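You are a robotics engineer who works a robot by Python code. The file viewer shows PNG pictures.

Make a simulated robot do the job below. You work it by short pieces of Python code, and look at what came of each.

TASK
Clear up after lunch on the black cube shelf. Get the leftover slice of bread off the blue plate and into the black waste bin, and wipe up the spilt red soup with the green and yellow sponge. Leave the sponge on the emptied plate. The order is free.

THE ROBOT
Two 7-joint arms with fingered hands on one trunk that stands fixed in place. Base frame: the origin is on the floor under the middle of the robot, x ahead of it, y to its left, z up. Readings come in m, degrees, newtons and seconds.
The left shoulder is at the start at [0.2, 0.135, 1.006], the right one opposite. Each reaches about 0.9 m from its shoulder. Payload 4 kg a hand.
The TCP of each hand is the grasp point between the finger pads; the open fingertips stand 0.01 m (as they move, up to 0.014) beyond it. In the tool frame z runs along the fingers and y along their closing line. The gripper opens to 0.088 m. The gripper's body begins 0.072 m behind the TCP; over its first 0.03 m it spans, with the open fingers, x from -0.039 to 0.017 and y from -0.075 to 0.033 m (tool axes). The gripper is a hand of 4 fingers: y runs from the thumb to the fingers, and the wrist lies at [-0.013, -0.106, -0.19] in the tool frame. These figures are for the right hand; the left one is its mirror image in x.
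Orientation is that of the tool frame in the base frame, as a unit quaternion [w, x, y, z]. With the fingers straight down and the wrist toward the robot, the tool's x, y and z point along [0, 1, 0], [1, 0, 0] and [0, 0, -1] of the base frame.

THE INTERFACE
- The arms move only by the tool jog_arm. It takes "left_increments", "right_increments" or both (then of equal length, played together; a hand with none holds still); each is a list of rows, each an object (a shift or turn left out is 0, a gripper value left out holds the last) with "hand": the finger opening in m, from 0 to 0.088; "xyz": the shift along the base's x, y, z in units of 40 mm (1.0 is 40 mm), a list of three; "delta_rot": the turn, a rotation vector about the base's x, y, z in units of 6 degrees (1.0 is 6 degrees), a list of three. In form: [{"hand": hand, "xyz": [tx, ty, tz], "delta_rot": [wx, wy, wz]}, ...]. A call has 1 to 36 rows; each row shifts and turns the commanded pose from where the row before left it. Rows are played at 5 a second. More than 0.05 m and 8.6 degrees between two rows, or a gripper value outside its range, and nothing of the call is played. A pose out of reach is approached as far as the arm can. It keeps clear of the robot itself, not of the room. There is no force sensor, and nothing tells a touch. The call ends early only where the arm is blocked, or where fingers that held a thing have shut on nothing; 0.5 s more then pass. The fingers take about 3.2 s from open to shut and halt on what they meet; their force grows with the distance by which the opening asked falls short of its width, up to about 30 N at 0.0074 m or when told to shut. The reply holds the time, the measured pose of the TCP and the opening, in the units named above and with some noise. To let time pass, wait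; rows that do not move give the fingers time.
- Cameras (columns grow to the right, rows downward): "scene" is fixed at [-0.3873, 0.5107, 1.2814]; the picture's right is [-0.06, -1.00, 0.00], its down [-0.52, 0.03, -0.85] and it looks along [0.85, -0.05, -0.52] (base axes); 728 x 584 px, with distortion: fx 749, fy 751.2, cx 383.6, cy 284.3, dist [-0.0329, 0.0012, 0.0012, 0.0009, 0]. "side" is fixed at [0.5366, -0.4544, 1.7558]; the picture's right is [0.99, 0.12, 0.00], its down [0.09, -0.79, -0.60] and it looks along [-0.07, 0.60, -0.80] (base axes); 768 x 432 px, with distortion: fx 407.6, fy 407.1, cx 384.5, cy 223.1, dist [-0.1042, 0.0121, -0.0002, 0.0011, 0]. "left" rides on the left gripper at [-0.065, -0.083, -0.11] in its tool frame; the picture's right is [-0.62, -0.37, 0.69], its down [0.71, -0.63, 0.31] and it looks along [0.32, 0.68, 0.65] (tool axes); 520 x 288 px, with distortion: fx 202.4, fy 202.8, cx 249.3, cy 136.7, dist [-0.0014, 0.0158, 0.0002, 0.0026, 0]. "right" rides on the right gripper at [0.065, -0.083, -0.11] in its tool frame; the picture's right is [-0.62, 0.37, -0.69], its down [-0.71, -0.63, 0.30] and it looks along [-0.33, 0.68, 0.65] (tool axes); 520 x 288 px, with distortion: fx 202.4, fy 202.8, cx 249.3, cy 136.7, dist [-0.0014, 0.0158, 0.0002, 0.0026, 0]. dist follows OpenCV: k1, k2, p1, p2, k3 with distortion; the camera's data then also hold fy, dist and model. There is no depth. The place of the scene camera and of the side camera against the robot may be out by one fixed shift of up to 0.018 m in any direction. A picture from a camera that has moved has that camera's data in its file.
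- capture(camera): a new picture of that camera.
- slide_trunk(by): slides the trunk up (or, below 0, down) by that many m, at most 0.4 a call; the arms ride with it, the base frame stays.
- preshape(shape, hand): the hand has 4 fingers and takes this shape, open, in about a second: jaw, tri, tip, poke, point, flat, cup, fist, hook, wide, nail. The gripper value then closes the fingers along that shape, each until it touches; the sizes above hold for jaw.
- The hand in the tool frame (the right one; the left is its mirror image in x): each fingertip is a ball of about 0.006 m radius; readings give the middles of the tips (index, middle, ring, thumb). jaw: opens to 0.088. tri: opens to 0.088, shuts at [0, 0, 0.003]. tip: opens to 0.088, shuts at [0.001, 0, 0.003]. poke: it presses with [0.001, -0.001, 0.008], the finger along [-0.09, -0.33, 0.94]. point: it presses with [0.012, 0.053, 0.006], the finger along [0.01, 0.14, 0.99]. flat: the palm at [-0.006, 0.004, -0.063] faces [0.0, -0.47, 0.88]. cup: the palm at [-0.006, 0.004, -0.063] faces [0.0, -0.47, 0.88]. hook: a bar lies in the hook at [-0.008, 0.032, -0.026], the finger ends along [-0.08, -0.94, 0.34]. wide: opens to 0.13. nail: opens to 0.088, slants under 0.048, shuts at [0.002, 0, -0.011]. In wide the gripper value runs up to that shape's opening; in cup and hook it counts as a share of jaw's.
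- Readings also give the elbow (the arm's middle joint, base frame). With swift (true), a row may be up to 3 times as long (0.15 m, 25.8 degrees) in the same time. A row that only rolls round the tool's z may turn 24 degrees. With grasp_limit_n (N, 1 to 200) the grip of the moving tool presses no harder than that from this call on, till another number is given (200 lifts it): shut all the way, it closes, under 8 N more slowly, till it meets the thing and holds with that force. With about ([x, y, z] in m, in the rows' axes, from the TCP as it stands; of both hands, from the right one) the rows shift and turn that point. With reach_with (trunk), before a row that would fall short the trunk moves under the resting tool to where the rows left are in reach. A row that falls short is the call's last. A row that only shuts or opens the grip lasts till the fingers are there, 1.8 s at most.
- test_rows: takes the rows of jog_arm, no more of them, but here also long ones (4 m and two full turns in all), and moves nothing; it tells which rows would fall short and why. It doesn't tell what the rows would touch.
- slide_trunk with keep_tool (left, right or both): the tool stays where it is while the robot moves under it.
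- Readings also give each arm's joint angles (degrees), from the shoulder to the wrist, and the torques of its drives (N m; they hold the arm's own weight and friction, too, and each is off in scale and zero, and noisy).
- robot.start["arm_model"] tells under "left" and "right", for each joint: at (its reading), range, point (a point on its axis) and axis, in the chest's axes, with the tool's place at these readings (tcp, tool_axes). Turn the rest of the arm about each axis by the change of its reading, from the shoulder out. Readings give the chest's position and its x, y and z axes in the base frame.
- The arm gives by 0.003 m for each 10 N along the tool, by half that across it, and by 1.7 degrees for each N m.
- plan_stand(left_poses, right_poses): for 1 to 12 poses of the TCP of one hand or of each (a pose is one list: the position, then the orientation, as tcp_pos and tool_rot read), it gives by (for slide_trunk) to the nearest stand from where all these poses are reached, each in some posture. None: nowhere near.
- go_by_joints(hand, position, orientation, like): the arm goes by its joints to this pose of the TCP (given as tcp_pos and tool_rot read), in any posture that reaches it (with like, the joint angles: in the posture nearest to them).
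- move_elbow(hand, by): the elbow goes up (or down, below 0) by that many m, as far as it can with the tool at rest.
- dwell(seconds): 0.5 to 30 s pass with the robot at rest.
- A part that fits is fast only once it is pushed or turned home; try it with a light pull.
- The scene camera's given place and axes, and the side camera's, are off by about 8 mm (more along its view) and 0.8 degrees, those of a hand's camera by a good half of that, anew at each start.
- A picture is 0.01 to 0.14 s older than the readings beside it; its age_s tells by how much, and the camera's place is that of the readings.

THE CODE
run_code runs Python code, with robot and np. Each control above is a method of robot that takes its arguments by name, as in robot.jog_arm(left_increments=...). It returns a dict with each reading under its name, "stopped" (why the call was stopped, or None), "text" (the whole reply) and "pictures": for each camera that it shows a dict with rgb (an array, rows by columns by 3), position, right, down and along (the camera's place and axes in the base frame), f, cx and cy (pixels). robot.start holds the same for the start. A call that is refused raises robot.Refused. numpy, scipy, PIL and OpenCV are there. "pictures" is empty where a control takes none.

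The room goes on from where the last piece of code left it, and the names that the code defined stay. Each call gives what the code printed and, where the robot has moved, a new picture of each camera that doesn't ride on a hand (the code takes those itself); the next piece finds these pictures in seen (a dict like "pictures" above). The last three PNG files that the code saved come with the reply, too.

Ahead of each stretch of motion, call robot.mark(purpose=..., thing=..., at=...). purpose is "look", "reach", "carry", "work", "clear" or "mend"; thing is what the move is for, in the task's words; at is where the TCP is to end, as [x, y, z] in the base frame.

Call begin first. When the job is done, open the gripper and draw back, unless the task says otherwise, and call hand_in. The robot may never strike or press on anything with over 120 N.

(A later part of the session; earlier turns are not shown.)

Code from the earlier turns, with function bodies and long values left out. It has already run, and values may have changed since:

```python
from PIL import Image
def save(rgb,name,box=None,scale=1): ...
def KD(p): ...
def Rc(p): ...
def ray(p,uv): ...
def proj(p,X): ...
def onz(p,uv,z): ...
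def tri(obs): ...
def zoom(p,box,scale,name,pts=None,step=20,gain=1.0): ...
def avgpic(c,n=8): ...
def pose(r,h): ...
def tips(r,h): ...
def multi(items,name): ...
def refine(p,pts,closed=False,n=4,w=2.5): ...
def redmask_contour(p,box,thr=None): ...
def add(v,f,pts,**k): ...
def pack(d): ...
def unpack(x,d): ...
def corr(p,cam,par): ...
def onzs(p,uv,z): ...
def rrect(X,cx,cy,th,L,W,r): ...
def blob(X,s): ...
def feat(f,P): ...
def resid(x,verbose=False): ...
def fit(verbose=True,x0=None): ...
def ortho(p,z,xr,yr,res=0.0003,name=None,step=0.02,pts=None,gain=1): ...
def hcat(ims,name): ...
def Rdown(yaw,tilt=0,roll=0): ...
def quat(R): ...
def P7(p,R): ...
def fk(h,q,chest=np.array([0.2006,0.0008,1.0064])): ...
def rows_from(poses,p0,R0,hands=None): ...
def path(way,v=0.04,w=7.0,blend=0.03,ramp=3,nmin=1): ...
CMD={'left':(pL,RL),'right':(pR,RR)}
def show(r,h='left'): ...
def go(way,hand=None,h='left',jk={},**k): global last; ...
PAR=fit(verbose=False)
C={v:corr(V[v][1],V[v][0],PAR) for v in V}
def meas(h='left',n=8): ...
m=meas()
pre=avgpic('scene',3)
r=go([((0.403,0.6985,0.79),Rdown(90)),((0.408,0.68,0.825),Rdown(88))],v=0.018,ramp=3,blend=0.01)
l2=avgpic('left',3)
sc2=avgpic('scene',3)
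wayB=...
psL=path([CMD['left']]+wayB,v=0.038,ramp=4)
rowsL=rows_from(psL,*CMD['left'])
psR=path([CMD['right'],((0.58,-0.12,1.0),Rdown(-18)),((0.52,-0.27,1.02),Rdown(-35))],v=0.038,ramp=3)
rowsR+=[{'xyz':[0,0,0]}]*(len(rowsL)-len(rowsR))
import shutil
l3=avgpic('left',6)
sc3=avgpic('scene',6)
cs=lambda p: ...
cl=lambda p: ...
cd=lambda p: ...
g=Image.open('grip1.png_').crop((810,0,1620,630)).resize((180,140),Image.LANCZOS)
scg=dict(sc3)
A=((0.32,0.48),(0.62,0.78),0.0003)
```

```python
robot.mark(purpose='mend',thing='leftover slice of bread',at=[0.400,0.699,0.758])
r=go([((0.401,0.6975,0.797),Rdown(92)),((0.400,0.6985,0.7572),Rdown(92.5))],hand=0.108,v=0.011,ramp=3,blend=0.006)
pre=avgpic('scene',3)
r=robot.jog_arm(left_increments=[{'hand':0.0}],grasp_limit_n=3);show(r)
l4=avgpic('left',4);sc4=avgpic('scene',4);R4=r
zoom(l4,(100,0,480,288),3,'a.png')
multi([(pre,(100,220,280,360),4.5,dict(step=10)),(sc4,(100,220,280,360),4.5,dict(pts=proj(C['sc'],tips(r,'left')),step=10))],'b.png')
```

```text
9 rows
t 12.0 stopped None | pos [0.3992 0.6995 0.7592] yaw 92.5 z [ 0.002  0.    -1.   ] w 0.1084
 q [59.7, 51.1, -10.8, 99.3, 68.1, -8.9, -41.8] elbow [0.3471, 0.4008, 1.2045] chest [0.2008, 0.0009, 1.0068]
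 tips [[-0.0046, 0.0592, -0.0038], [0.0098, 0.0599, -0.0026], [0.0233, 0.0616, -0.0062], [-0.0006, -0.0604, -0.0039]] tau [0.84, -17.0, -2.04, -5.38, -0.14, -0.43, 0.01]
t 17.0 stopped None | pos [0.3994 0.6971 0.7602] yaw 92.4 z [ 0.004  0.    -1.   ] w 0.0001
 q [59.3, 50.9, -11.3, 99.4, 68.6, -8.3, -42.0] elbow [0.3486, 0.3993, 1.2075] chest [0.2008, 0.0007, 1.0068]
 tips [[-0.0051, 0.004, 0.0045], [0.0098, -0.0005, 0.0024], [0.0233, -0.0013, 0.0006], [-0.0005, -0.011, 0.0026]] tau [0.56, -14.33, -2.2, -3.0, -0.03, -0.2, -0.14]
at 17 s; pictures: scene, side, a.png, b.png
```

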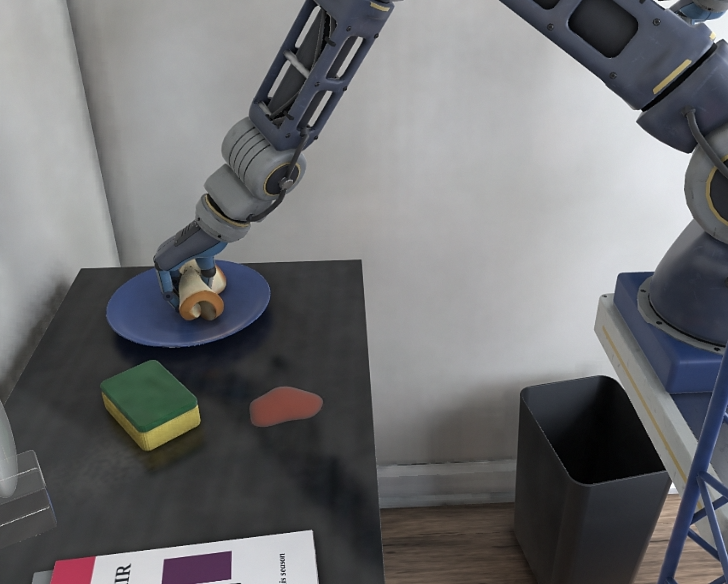

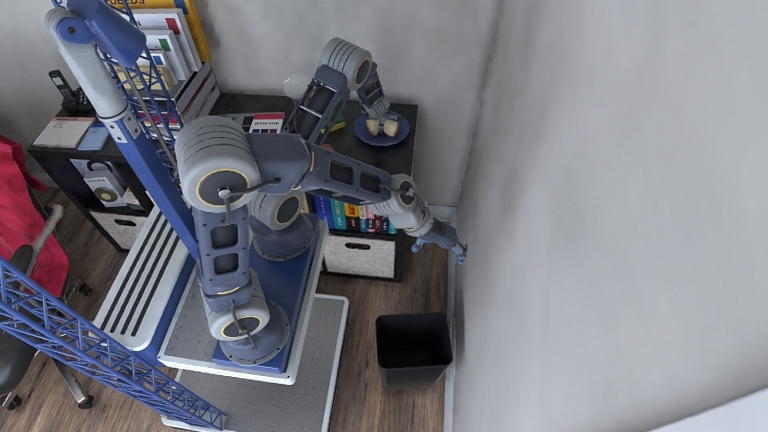

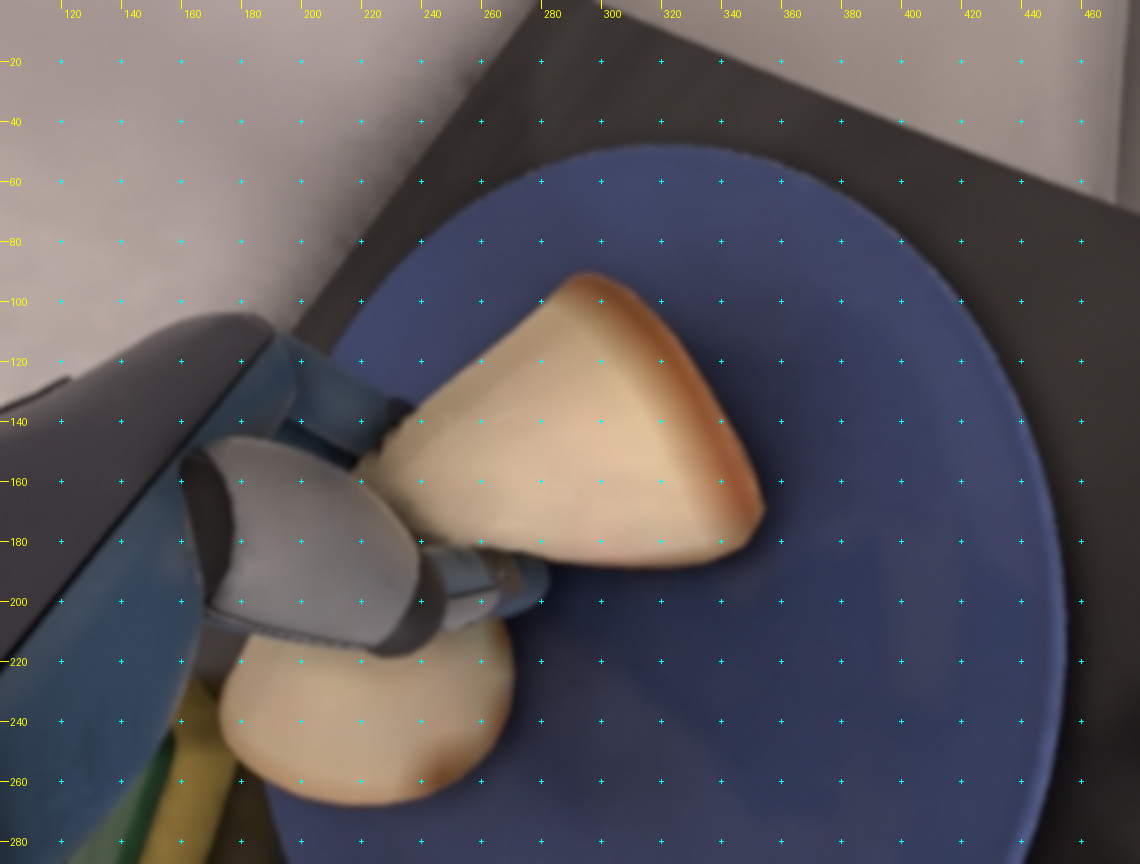

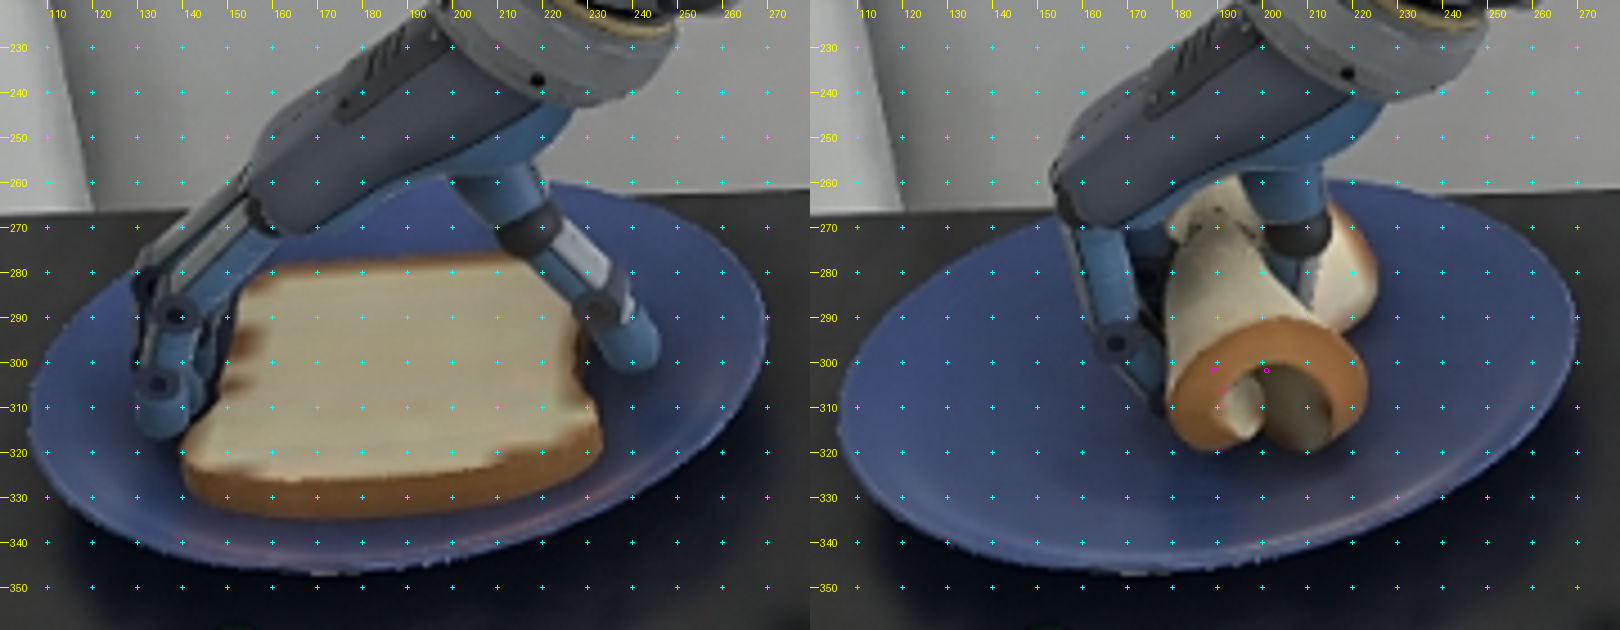

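```python
robot.mark(purpose='carry',thing='leftover slice of bread',at=[0.582,0.073,0.345])
r=go([((0.400,0.6985,0.79),Rdown(92.5)),((0.405,0.68,0.825),Rdown(89))],v=0.018,ramp=3,blend=0.01)
l5=avgpic('left',3);sc5=avgpic('scene',3)
multi([(l5,(100,0,480,288),2.3),(sc5,(100,170,300,360),3.6,dict(step=10))],'a.png')
```

```text
7 rows
t 18.7 stopped None | pos [0.4044 0.6802 0.8261] yaw 89.3 z [ 0.004 -0.    -1.   ] w 0.0001
 q [43.7, 45.0, -31.7, 104.0, 75.1, 5.3, -44.7] elbow [0.3882, 0.3396, 1.2396] chest [0.2009, 0.0008, 1.0059]
 tips [[-0.0051, 0.004, 0.0045], [0.0098, -0.0005, 0.0024], [0.0233, -0.0013, 0.0006], [-0.0005, -0.0094, 0.0024]] tau [0.19, -15.6, -4.42, -5.22, -0.1, -0.28, -0.04]
at 19 s; pictures: scene, side, a.png
```

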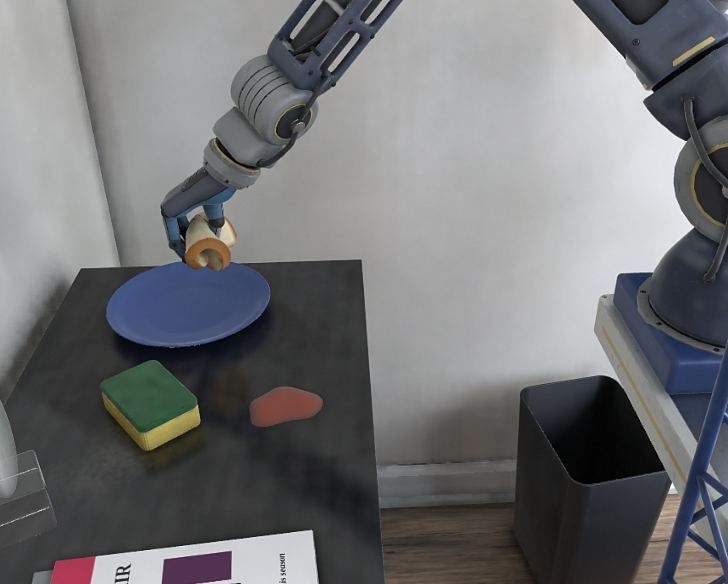

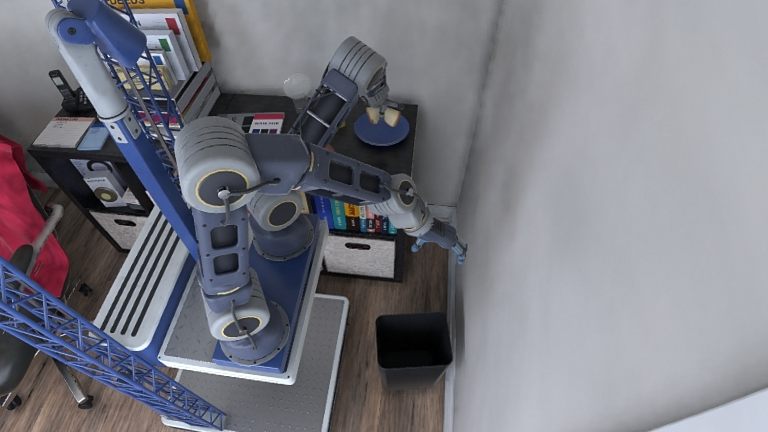

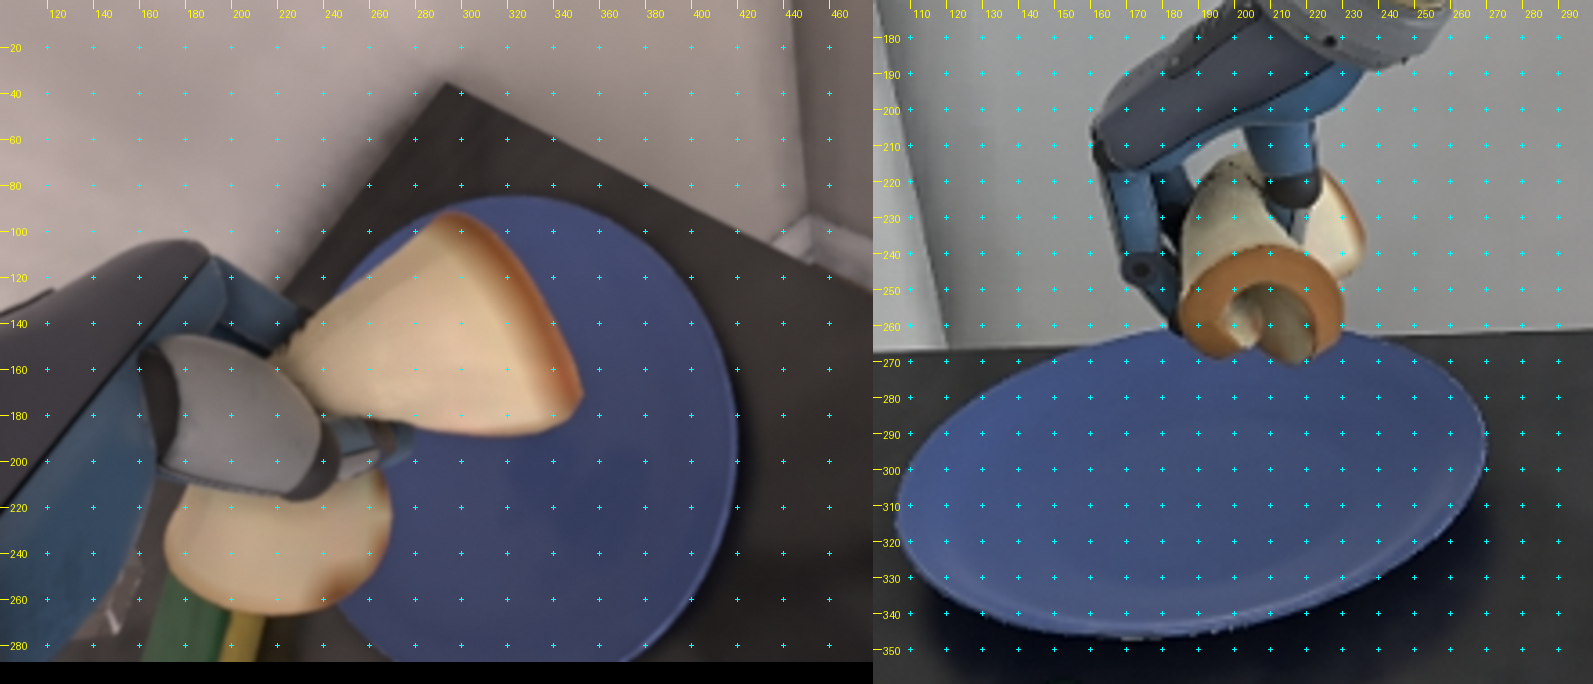

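```python
wayB=[((0.46,0.52,0.85),Rdown(68)),((0.53,0.33,0.80),Rdown(42)),((0.576,0.11,0.56),Rdown(13)),((0.580,0.073,0.46),Rdown(10)),((0.580,0.073,0.335),Rdown(10))]
psL=path([CMD['left']]+wayB,v=0.038,ramp=4);rowsL=rows_from(psL,*CMD['left'])
psR=path([CMD['right'],((0.58,-0.12,1.0),Rdown(-18)),((0.52,-0.27,1.02),Rdown(-35))],v=0.038,ramp=3);rowsR=rows_from(psR,*CMD['right'])
rowsR+=[{'xyz':[0,0,0]}]*(len(rowsL)-len(rowsR))
t=robot.test_rows(left_increments=rowsL,right_increments=rowsR)['text'];print(t)
if t.startswith('every row'):
    robot.mark(purpose='carry',thing='leftover slice of bread',at=[0.580,0.073,0.335])
    r=last=robot.jog_arm(left_increments=rowsL,right_increments=rowsR)
    show(r);show(r,'right')
    if r['stopped'] is None: CMD['left']=psL[-1];CMD['right']=psR[-1]
    else: CMD['left']=pose(r,'left');CMD['right']=pose(r,'right');print(r['text'])
    zoom(avgpic('left',3),(0,0,520,288),2,'a.png',gain=1.5,step=40)
```

```text
every row is in reach
left fingertips at the last pose, as now bent (base frame): [[0.583, 0.069, 0.332], [0.577, 0.083, 0.333], [0.574, 0.096, 0.335], [0.57, 0.071, 0.333]]
right fingertips at the last pose, as now bent (base frame): [[0.561, -0.294, 1.019], [0.554, -0.306, 1.018], [0.546, -0.318, 1.021], [0.477, -0.242, 1.02]]
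t 25.5 stopped None | pos [0.5804 0.0726 0.3348] yaw 9.8 z [-0.004 -0.005 -1.   ] w 0.0001
 q [12.7, 115.0, 21.0, 84.0, 9.4, -57.2, -26.0] elbow [0.5063, 0.1916, 0.8221] chest [0.2023, 0.0006, 1.0049]
 tips [[-0.0051, 0.004, 0.0045], [0.0099, -0.0024, 0.003], [0.0233, -0.0013, 0.0006], [0.0001, -0.0091, 0.0027]] tau [0.71, -14.0, 2.01, 0.01, -0.36, -0.6, -0.04]
t 25.5 stopped None | pos [ 0.5168 -0.2705  1.0215] yaw -34.7 z [-0.002 -0.001 -1.   ] w 0.0876
 q [-10.7, -14.8, -26.9, 138.0, -43.0, 25.1, 51.8] elbow [0.1447, -0.163, 1.3616] chest [0.2023, 0.0006, 1.0049]
 tips [[0.0051, 0.0484, 0.002], [-0.0091, 0.0504, 0.0026], [-0.0232, 0.0502, -0.0008], [0.0, -0.0505, 0.0008]] tau [-0.04, -2.8, 1.21, -4.73, -0.12, -0.25, 0.07]
at 26 s; pictures: scene, side, a.png
```

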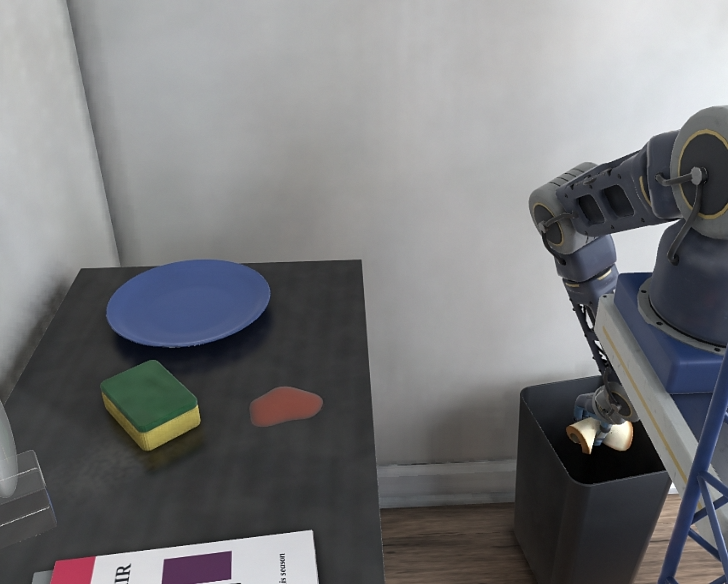

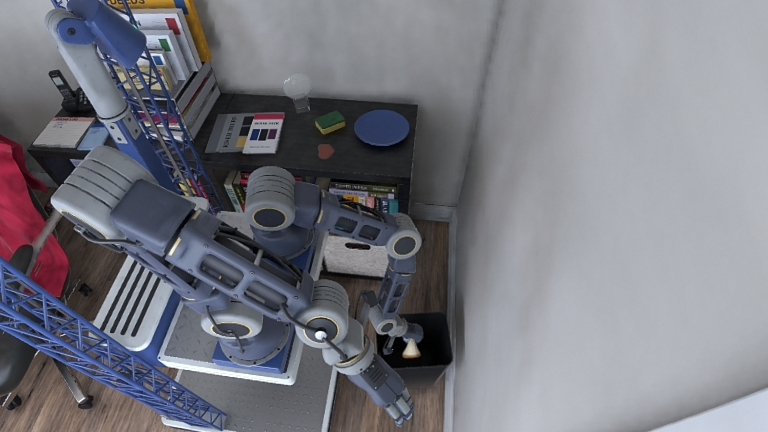

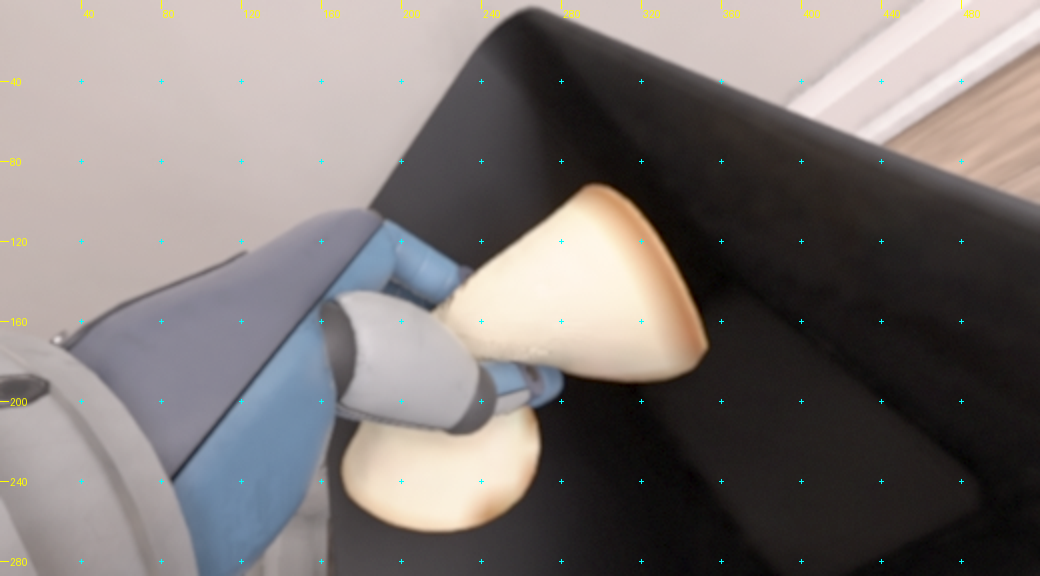

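```python
sdClear=avgpic('side',6);scClear=avgpic('scene',6)
robot.mark(purpose='clear',thing='leftover slice of bread',at=[0.580,0.073,0.335])
r=last=robot.jog_arm(left_increments=[{'hand':0.11}]);show(r)
zoom(avgpic('left',3),(0,0,520,288),2,'a.png',gain=1.5,step=40)
zoom(sdClear,(190,60,430,190),6,'b.png',step=10,gain=1.3)
```

```text
t 26.8 stopped None | pos [0.5802 0.0728 0.3349] yaw 9.8 z [-0.003 -0.003 -1.   ] w 0.1113
 q [12.8, 115.0, 21.0, 84.0, 9.4, -57.3, -26.0] elbow [0.5063, 0.1916, 0.8221] chest [0.2023, 0.0007, 1.0049]
 tips [[-0.0053, 0.0606, -0.0047], [0.0096, 0.0615, -0.0033], [0.0234, 0.0614, -0.0057], [0.0005, -0.0608, -0.0049]] tau [0.12, -13.56, 1.81, 0.1, -0.24, -0.45, -0.11]
at 27 s; pictures: scene, side, a.png, b.png
```

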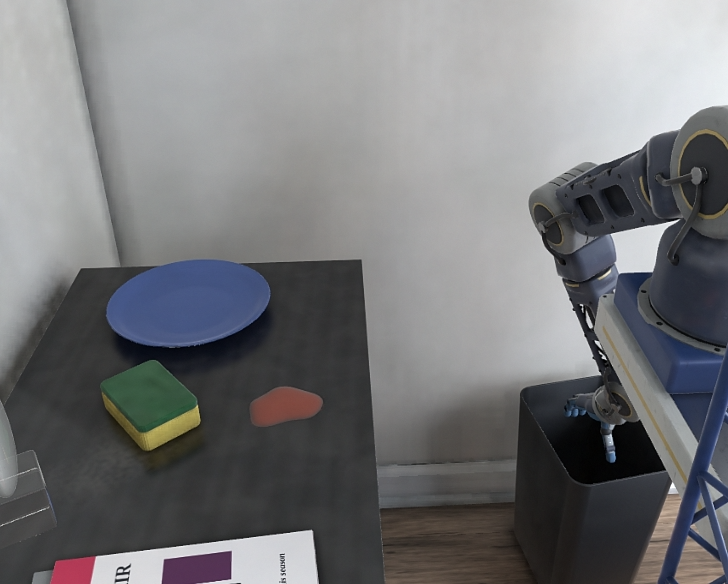

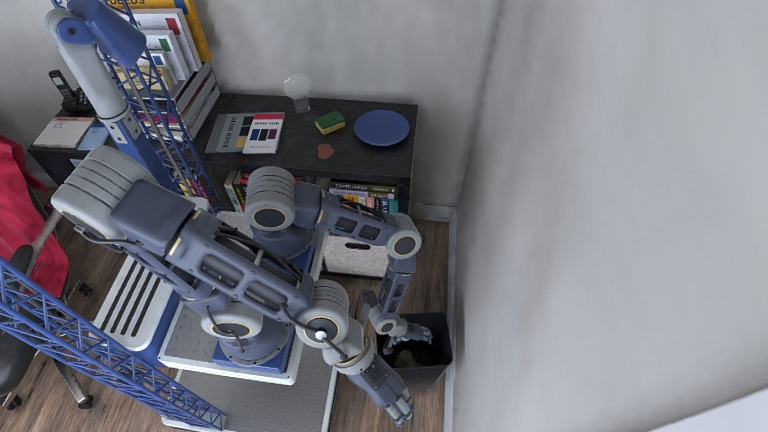

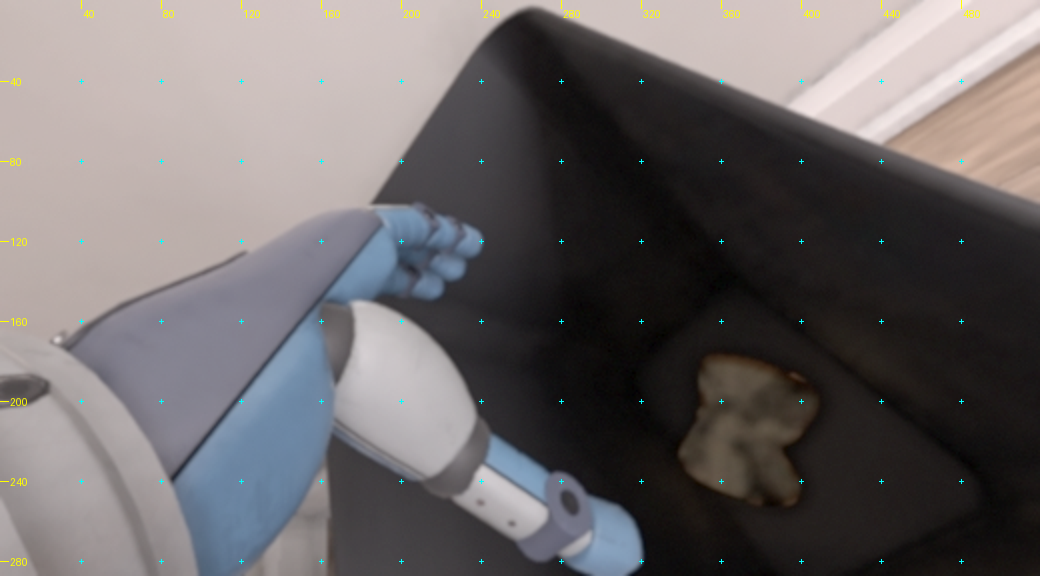

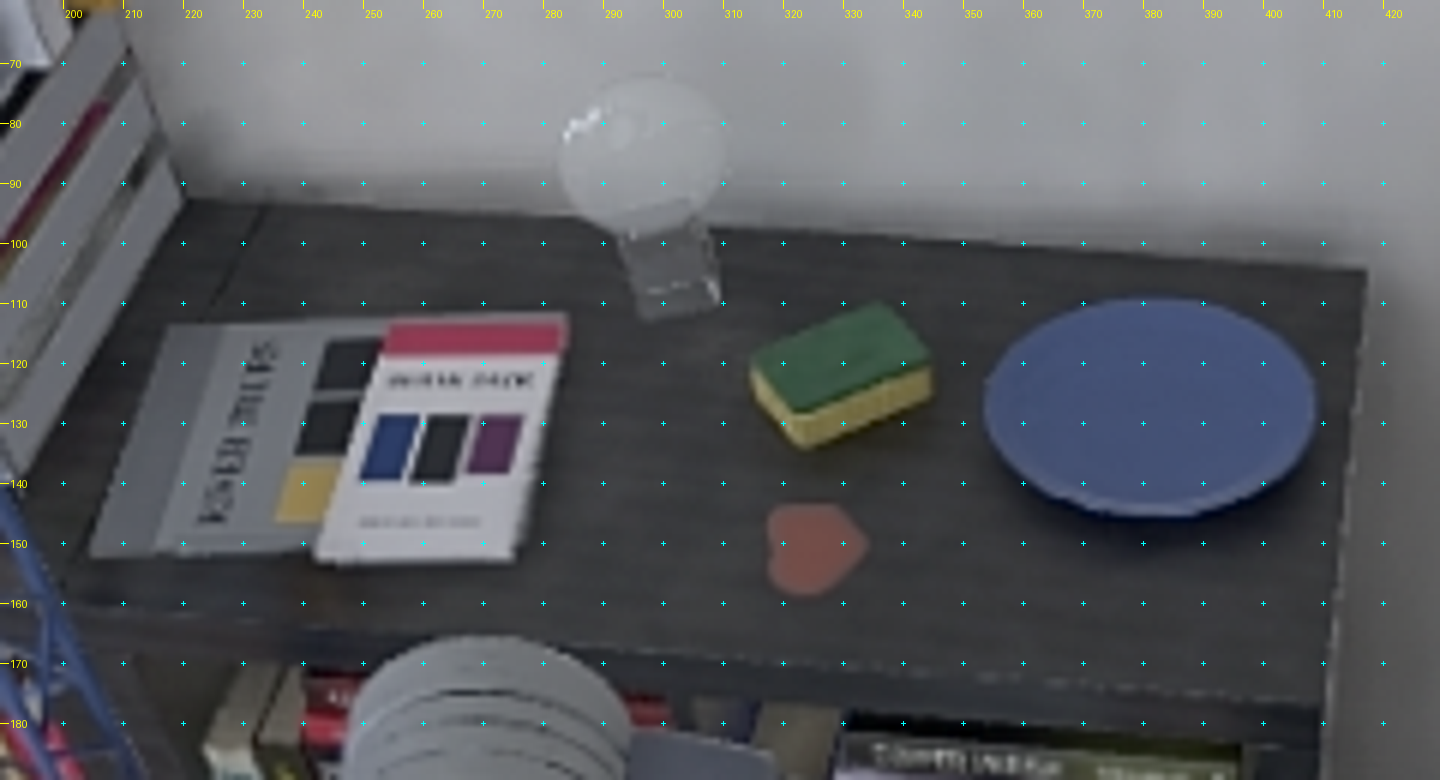

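```python
G=(0.210,0.7123,0.7612)
wayS=[((0.580,0.073,0.46),Rdown(10)),((0.572,0.12,0.58),Rdown(15)),((0.50,0.35,0.83),Rdown(50)),((0.33,0.58,0.865),Rdown(98)),((0.210,0.7123,0.845),Rdown(129)),(G,Rdown(129))]
ps=path([CMD['left']]+wayS,v=0.038,ramp=5,blend=0.025);print(len(ps));print(np.array([p for p,R in ps[-9:]]).round(4))
t=robot.test_rows(left_increments=rows_from(ps,*CMD['left']))['text'];print(t)
if t.startswith('every row'):
    robot.mark(purpose='reach',thing='green and yellow sponge',at=list(G))
    r=go(wayS,hand=lambda n:[None]*8+[0.088]*(n-8),v=0.038,ramp=5,blend=0.025,jk=dict(grasp_limit_n=12))
    l6=avgpic('left',3);sc6=avgpic('scene',3)
    multi([(l6,(100,0,480,288),2.3),(sc6,(60,280,260,470),3.6,dict(step=10,pts=proj(C['sc'],tips(r,'left'))))],'a.png')
```

```text
35
[[0.303  0.6097 0.8604]
 [0.2782 0.6371 0.8564]
 [0.2534 0.6644 0.8522]
 [0.2297 0.6906 0.8466]
 [0.214  0.7079 0.8303]
 [0.2104 0.7118 0.8053]
 [0.21   0.7123 0.7835]
 [0.21   0.7123 0.7686]
 [0.21   0.7123 0.7612]]
left hand would fall short: row 14, 15, 16, 17, 18, 19, 20, 21, 22, 23, 24 (row 14: joint 4 at its end (1 is at the shoulder); short by 0.013 m and 1.0 degrees; another posture of the arm reaches the last pose; with reach_with the robot looks for a place from which the rows are in reach)
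left fingertips at the last pose, as now bent (base frame): [[0.176, 0.762, 0.767], [0.164, 0.754, 0.765], [0.153, 0.745, 0.768], [0.248, 0.665, 0.767]]
at 27 s; pictures: scene, side
```

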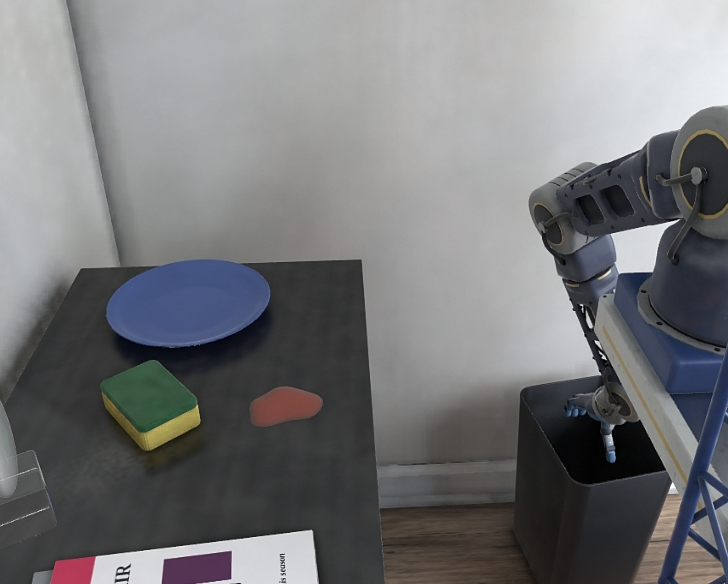

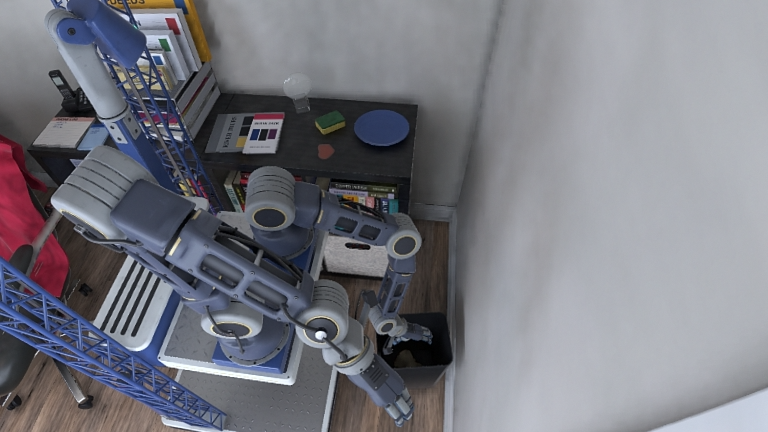

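```python
wayS=[((0.582,0.073,0.46),Rdown(10)),((0.595,0.13,0.59),Rdown(15)),((0.555,0.37,0.835),Rdown(48)),((0.35,0.59,0.86),Rdown(95)),((0.210,0.7123,0.845),Rdown(129)),(G,Rdown(129))]
ps=path([CMD['left']]+wayS,v=0.039,ramp=5,blend=0.025);print(len(ps));print(np.array([p for p,R in ps[14:]]).round(3).tolist())
t=robot.test_rows(left_increments=rows_from(ps,*CMD['left']))['text'];print(t)
if t.startswith('every row'):
    robot.mark(purpose='reach',thing='green and yellow sponge',at=list(G))
    r=go(wayS,hand=lambda n:[None]*8+[0.088]*(n-8),v=0.039,ramp=5,blend=0.025,jk=dict(grasp_limit_n=12))
    l6=avgpic('left',3);sc6=avgpic('scene',3)
    multi([(l6,(100,0,480,288),2.3),(sc6,(60,280,260,470),3.6,dict(step=10,pts=proj(C['sc'],tips(r,'left'))))],'a.png')
```

```text
35
[[0.568, 0.29, 0.754], [0.564, 0.317, 0.781], [0.559, 0.344, 0.808], [0.549, 0.37, 0.829], [0.528, 0.398, 0.838], [0.503, 0.426, 0.841], [0.477, 0.454, 0.845], [0.451, 0.482, 0.848], [0.425, 0.51, 0.851], [0.399, 0.538, 0.854], [0.373, 0.566, 0.857], [0.346, 0.593, 0.858], [0.318, 0.618, 0.857], [0.29, 0.643, 0.854], [0.261, 0.667, 0.85], [0.234, 0.691, 0.846], [0.215, 0.708, 0.832], [0.211, 0.712, 0.807], [0.21, 0.712, 0.784], [0.21, 0.712, 0.769], [0.21, 0.712, 0.761]]
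every row is in reach
left fingertips at the last pose, as now bent (base frame): [[0.176, 0.762, 0.767], [0.164, 0.754, 0.765], [0.153, 0.745, 0.768], [0.248, 0.665, 0.767]]
35 rows
t 34.3 stopped None | pos [0.2109 0.7117 0.7625] yaw 129.0 z [ 0.001 -0.002 -1.   ] w 0.0866
 q [70.8, 50.9, -15.6, 100.2, 107.9, -16.7, -61.3] elbow [0.2918, 0.4264, 1.2056] chest [0.2017, 0.0015, 1.0072]
 tips [[-0.0053, 0.0485, 0.0019], [0.0092, 0.0493, 0.0037], [0.023, 0.0503, 0.0001], [-0.0004, -0.0507, 0.0016]] tau [-0.21, -17.64, -2.64, -4.59, -0.24, -0.16, -0.08]
at 34 s; pictures: scene, side, a.png
```

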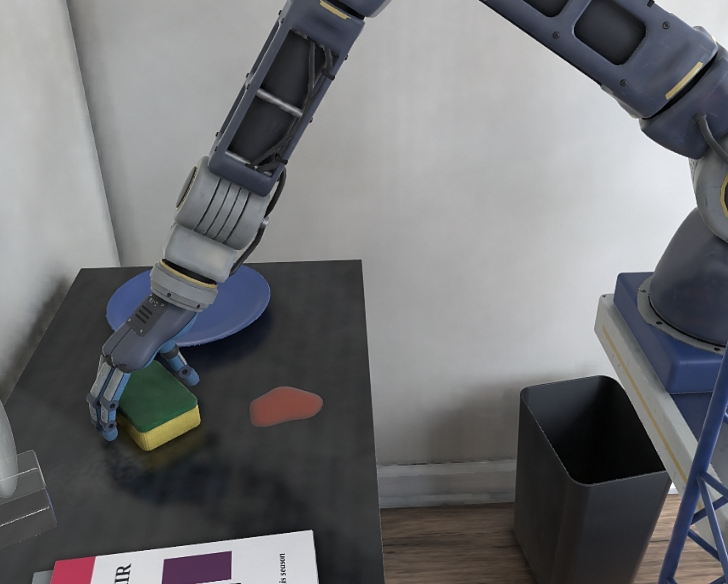

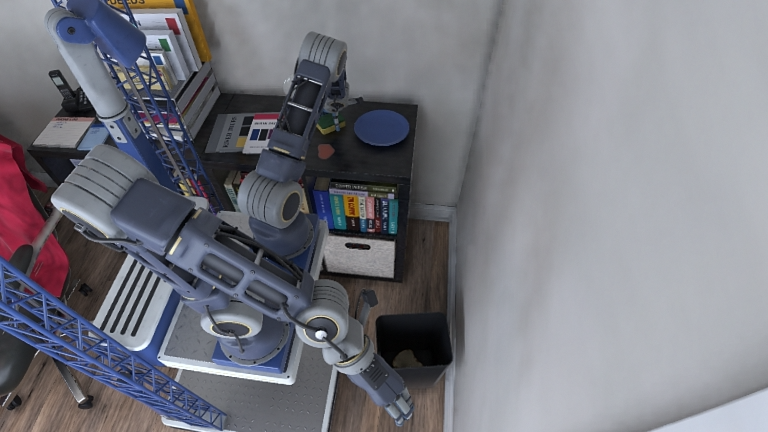

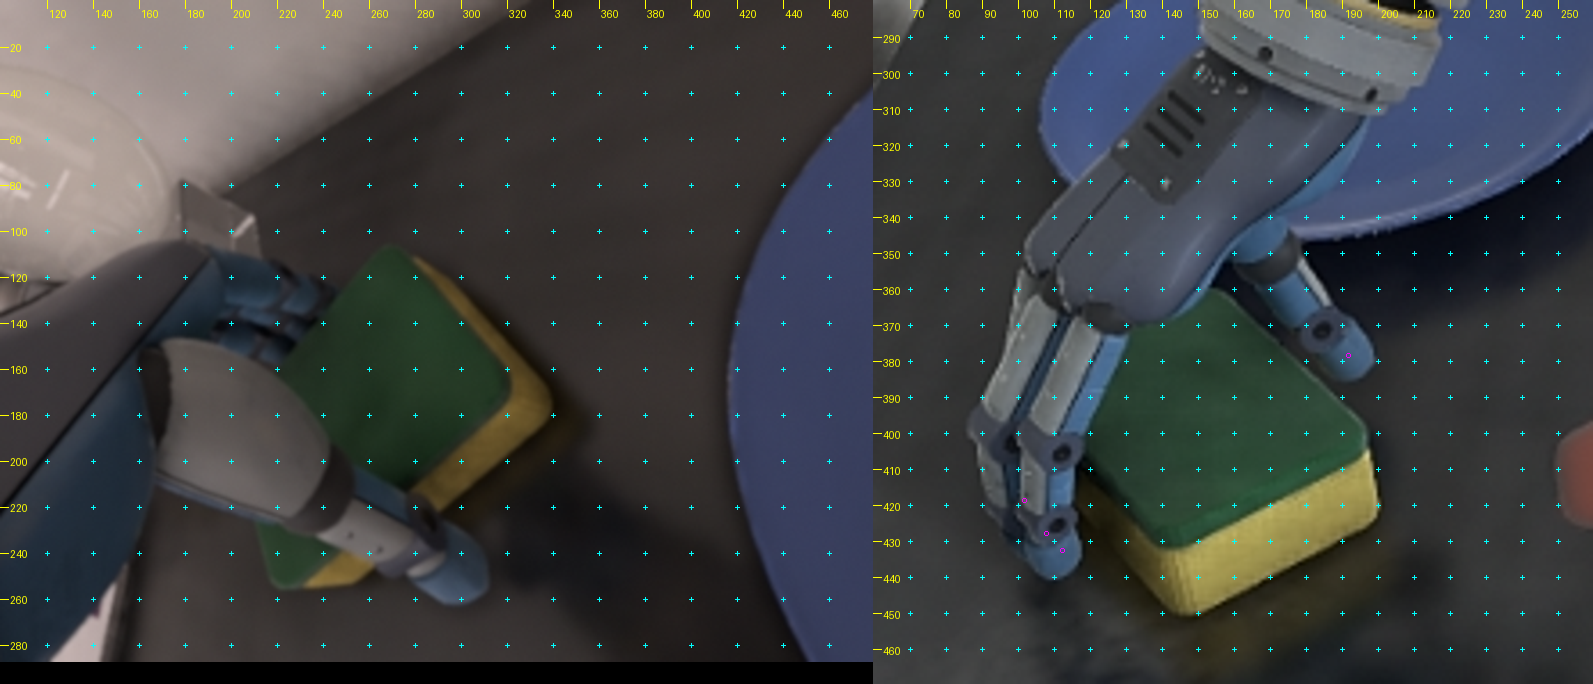

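```python
r=last=robot.jog_arm(left_increments=[{'hand':0.040}]);show(r)
l7=avgpic('left',3);sc7=avgpic('scene',3)
multi([(l7,(160,60,400,288),3),(sc7,(60,280,260,470),3.6,dict(step=10,pts=proj(C['sc'],tips(r,'left'))))],'a.png')
```

```text
t 36.0 stopped None | pos [0.2112 0.7118 0.7627] yaw 129.0 z [ 0.001 -0.002 -1.   ] w 0.0354
 q [70.8, 50.9, -15.5, 100.2, 107.9, -16.7, -61.3] elbow [0.2918, 0.4264, 1.2056] chest [0.2017, 0.0015, 1.0072]
 tips [[-0.0057, 0.0211, 0.0031], [0.009, 0.0206, 0.0025], [0.0241, 0.0209, 0.0011], [-0.0013, -0.0255, 0.0022]] tau [0.93, -17.0, -2.81, -4.69, -0.15, -0.21, -0.09]
at 36 s; pictures: scene, side, a.png
```

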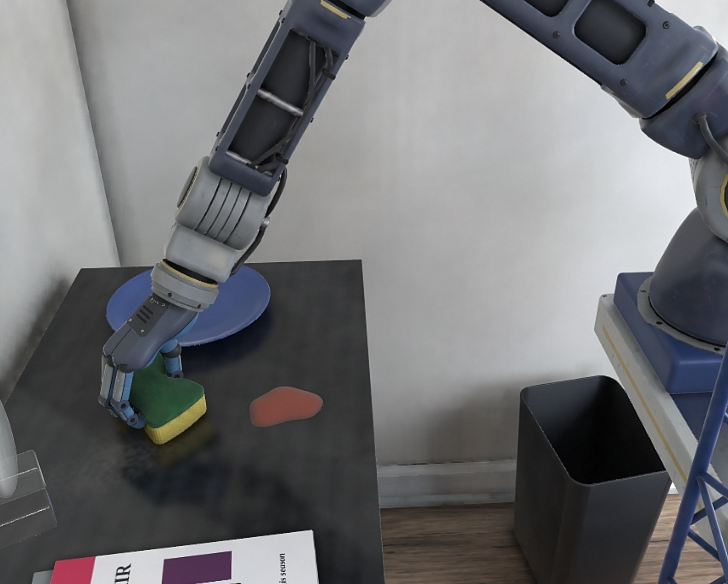

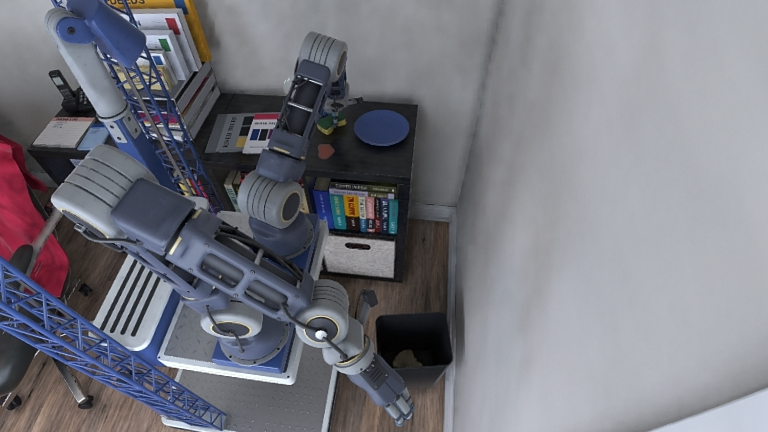

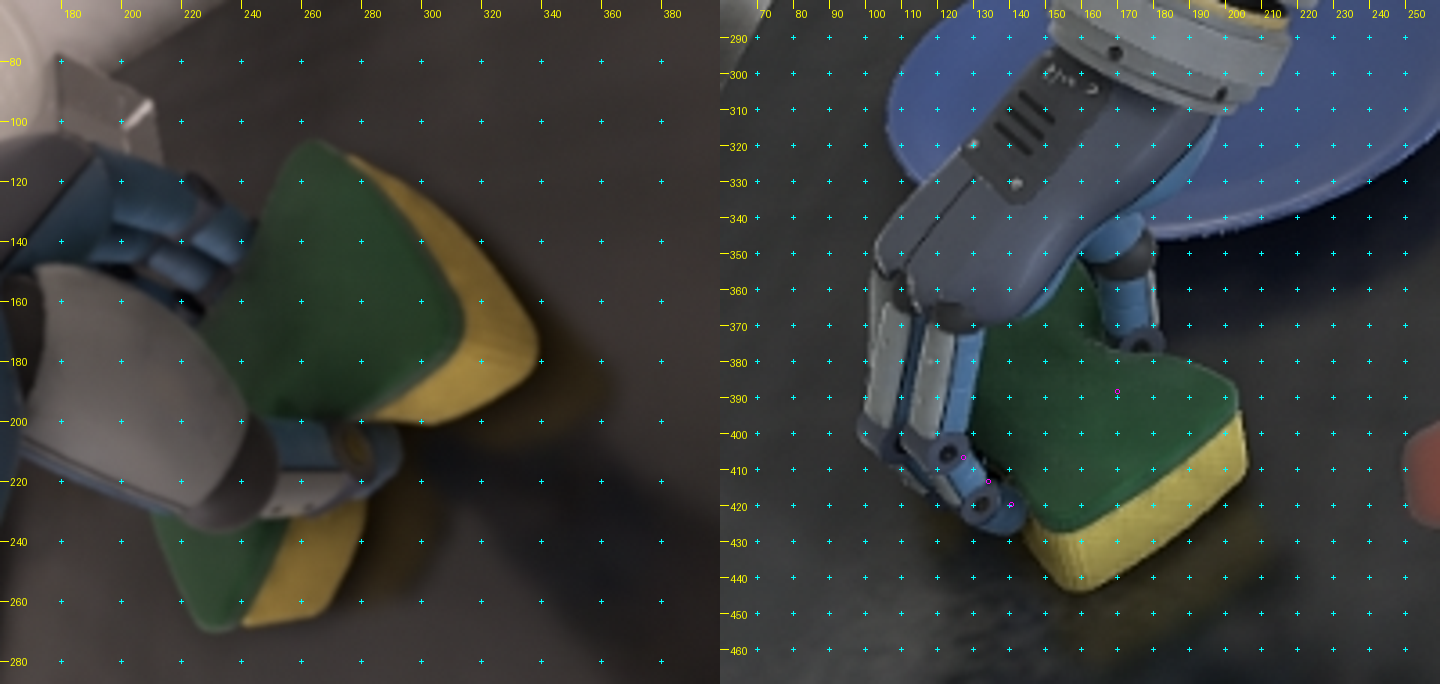

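```python
print('before top',tri([(cs(sc6),(196.5,400)),(cl(l6),(222,254))]),'bot',tri([(cs(sc6),(199,423)),(cl(l6),(254,252))]))
print('after top',tri([(cs(sc7),(202.5,389)),(cl(l7),(229,269))]),'bot',tri([(cs(sc7),(205.5,411)),(cl(l7),(267,263))]))
print(tips(r,'left'))
sd7=avgpic('side',6)
multi([(sc6,(100,360,220,480),6,dict(step=10,gain=1.8)),(sc7,(100,360,220,480),6,dict(step=10,gain=1.8))],'a.png')
multi([(l6,(200,90,380,288),4,dict(gain=1.8)),(l7,(200,90,380,288),4,dict(gain=1.8))],'b.png')
multi([(sdClear,(305,100,355,145),14,dict(step=10,gain=1.5)),(sd7,(305,100,355,145),14,dict(step=10,gain=1.5))],'c.png')
```

```text
before top (array([0.19140301, 0.65652295, 0.77424997]), [0.0014, 0.0014]) bot (array([0.19239602, 0.65708979, 0.74353448]), [0.0024, 0.0024])
after top (array([0.20410909, 0.6515969 , 0.777879  ]), [0.0017, 0.0017]) bot (array([0.20785787, 0.65290969, 0.74586372]), [0.0019, 0.0019])
[[0.20233732 0.731772   0.7595564 ]
 [0.19123517 0.72212475 0.76016717]
 [0.17931789 0.71284836 0.7615767 ]
 [0.22827447 0.69281032 0.76054723]]
at 36 s; pictures: a.png, b.png, c.png
```

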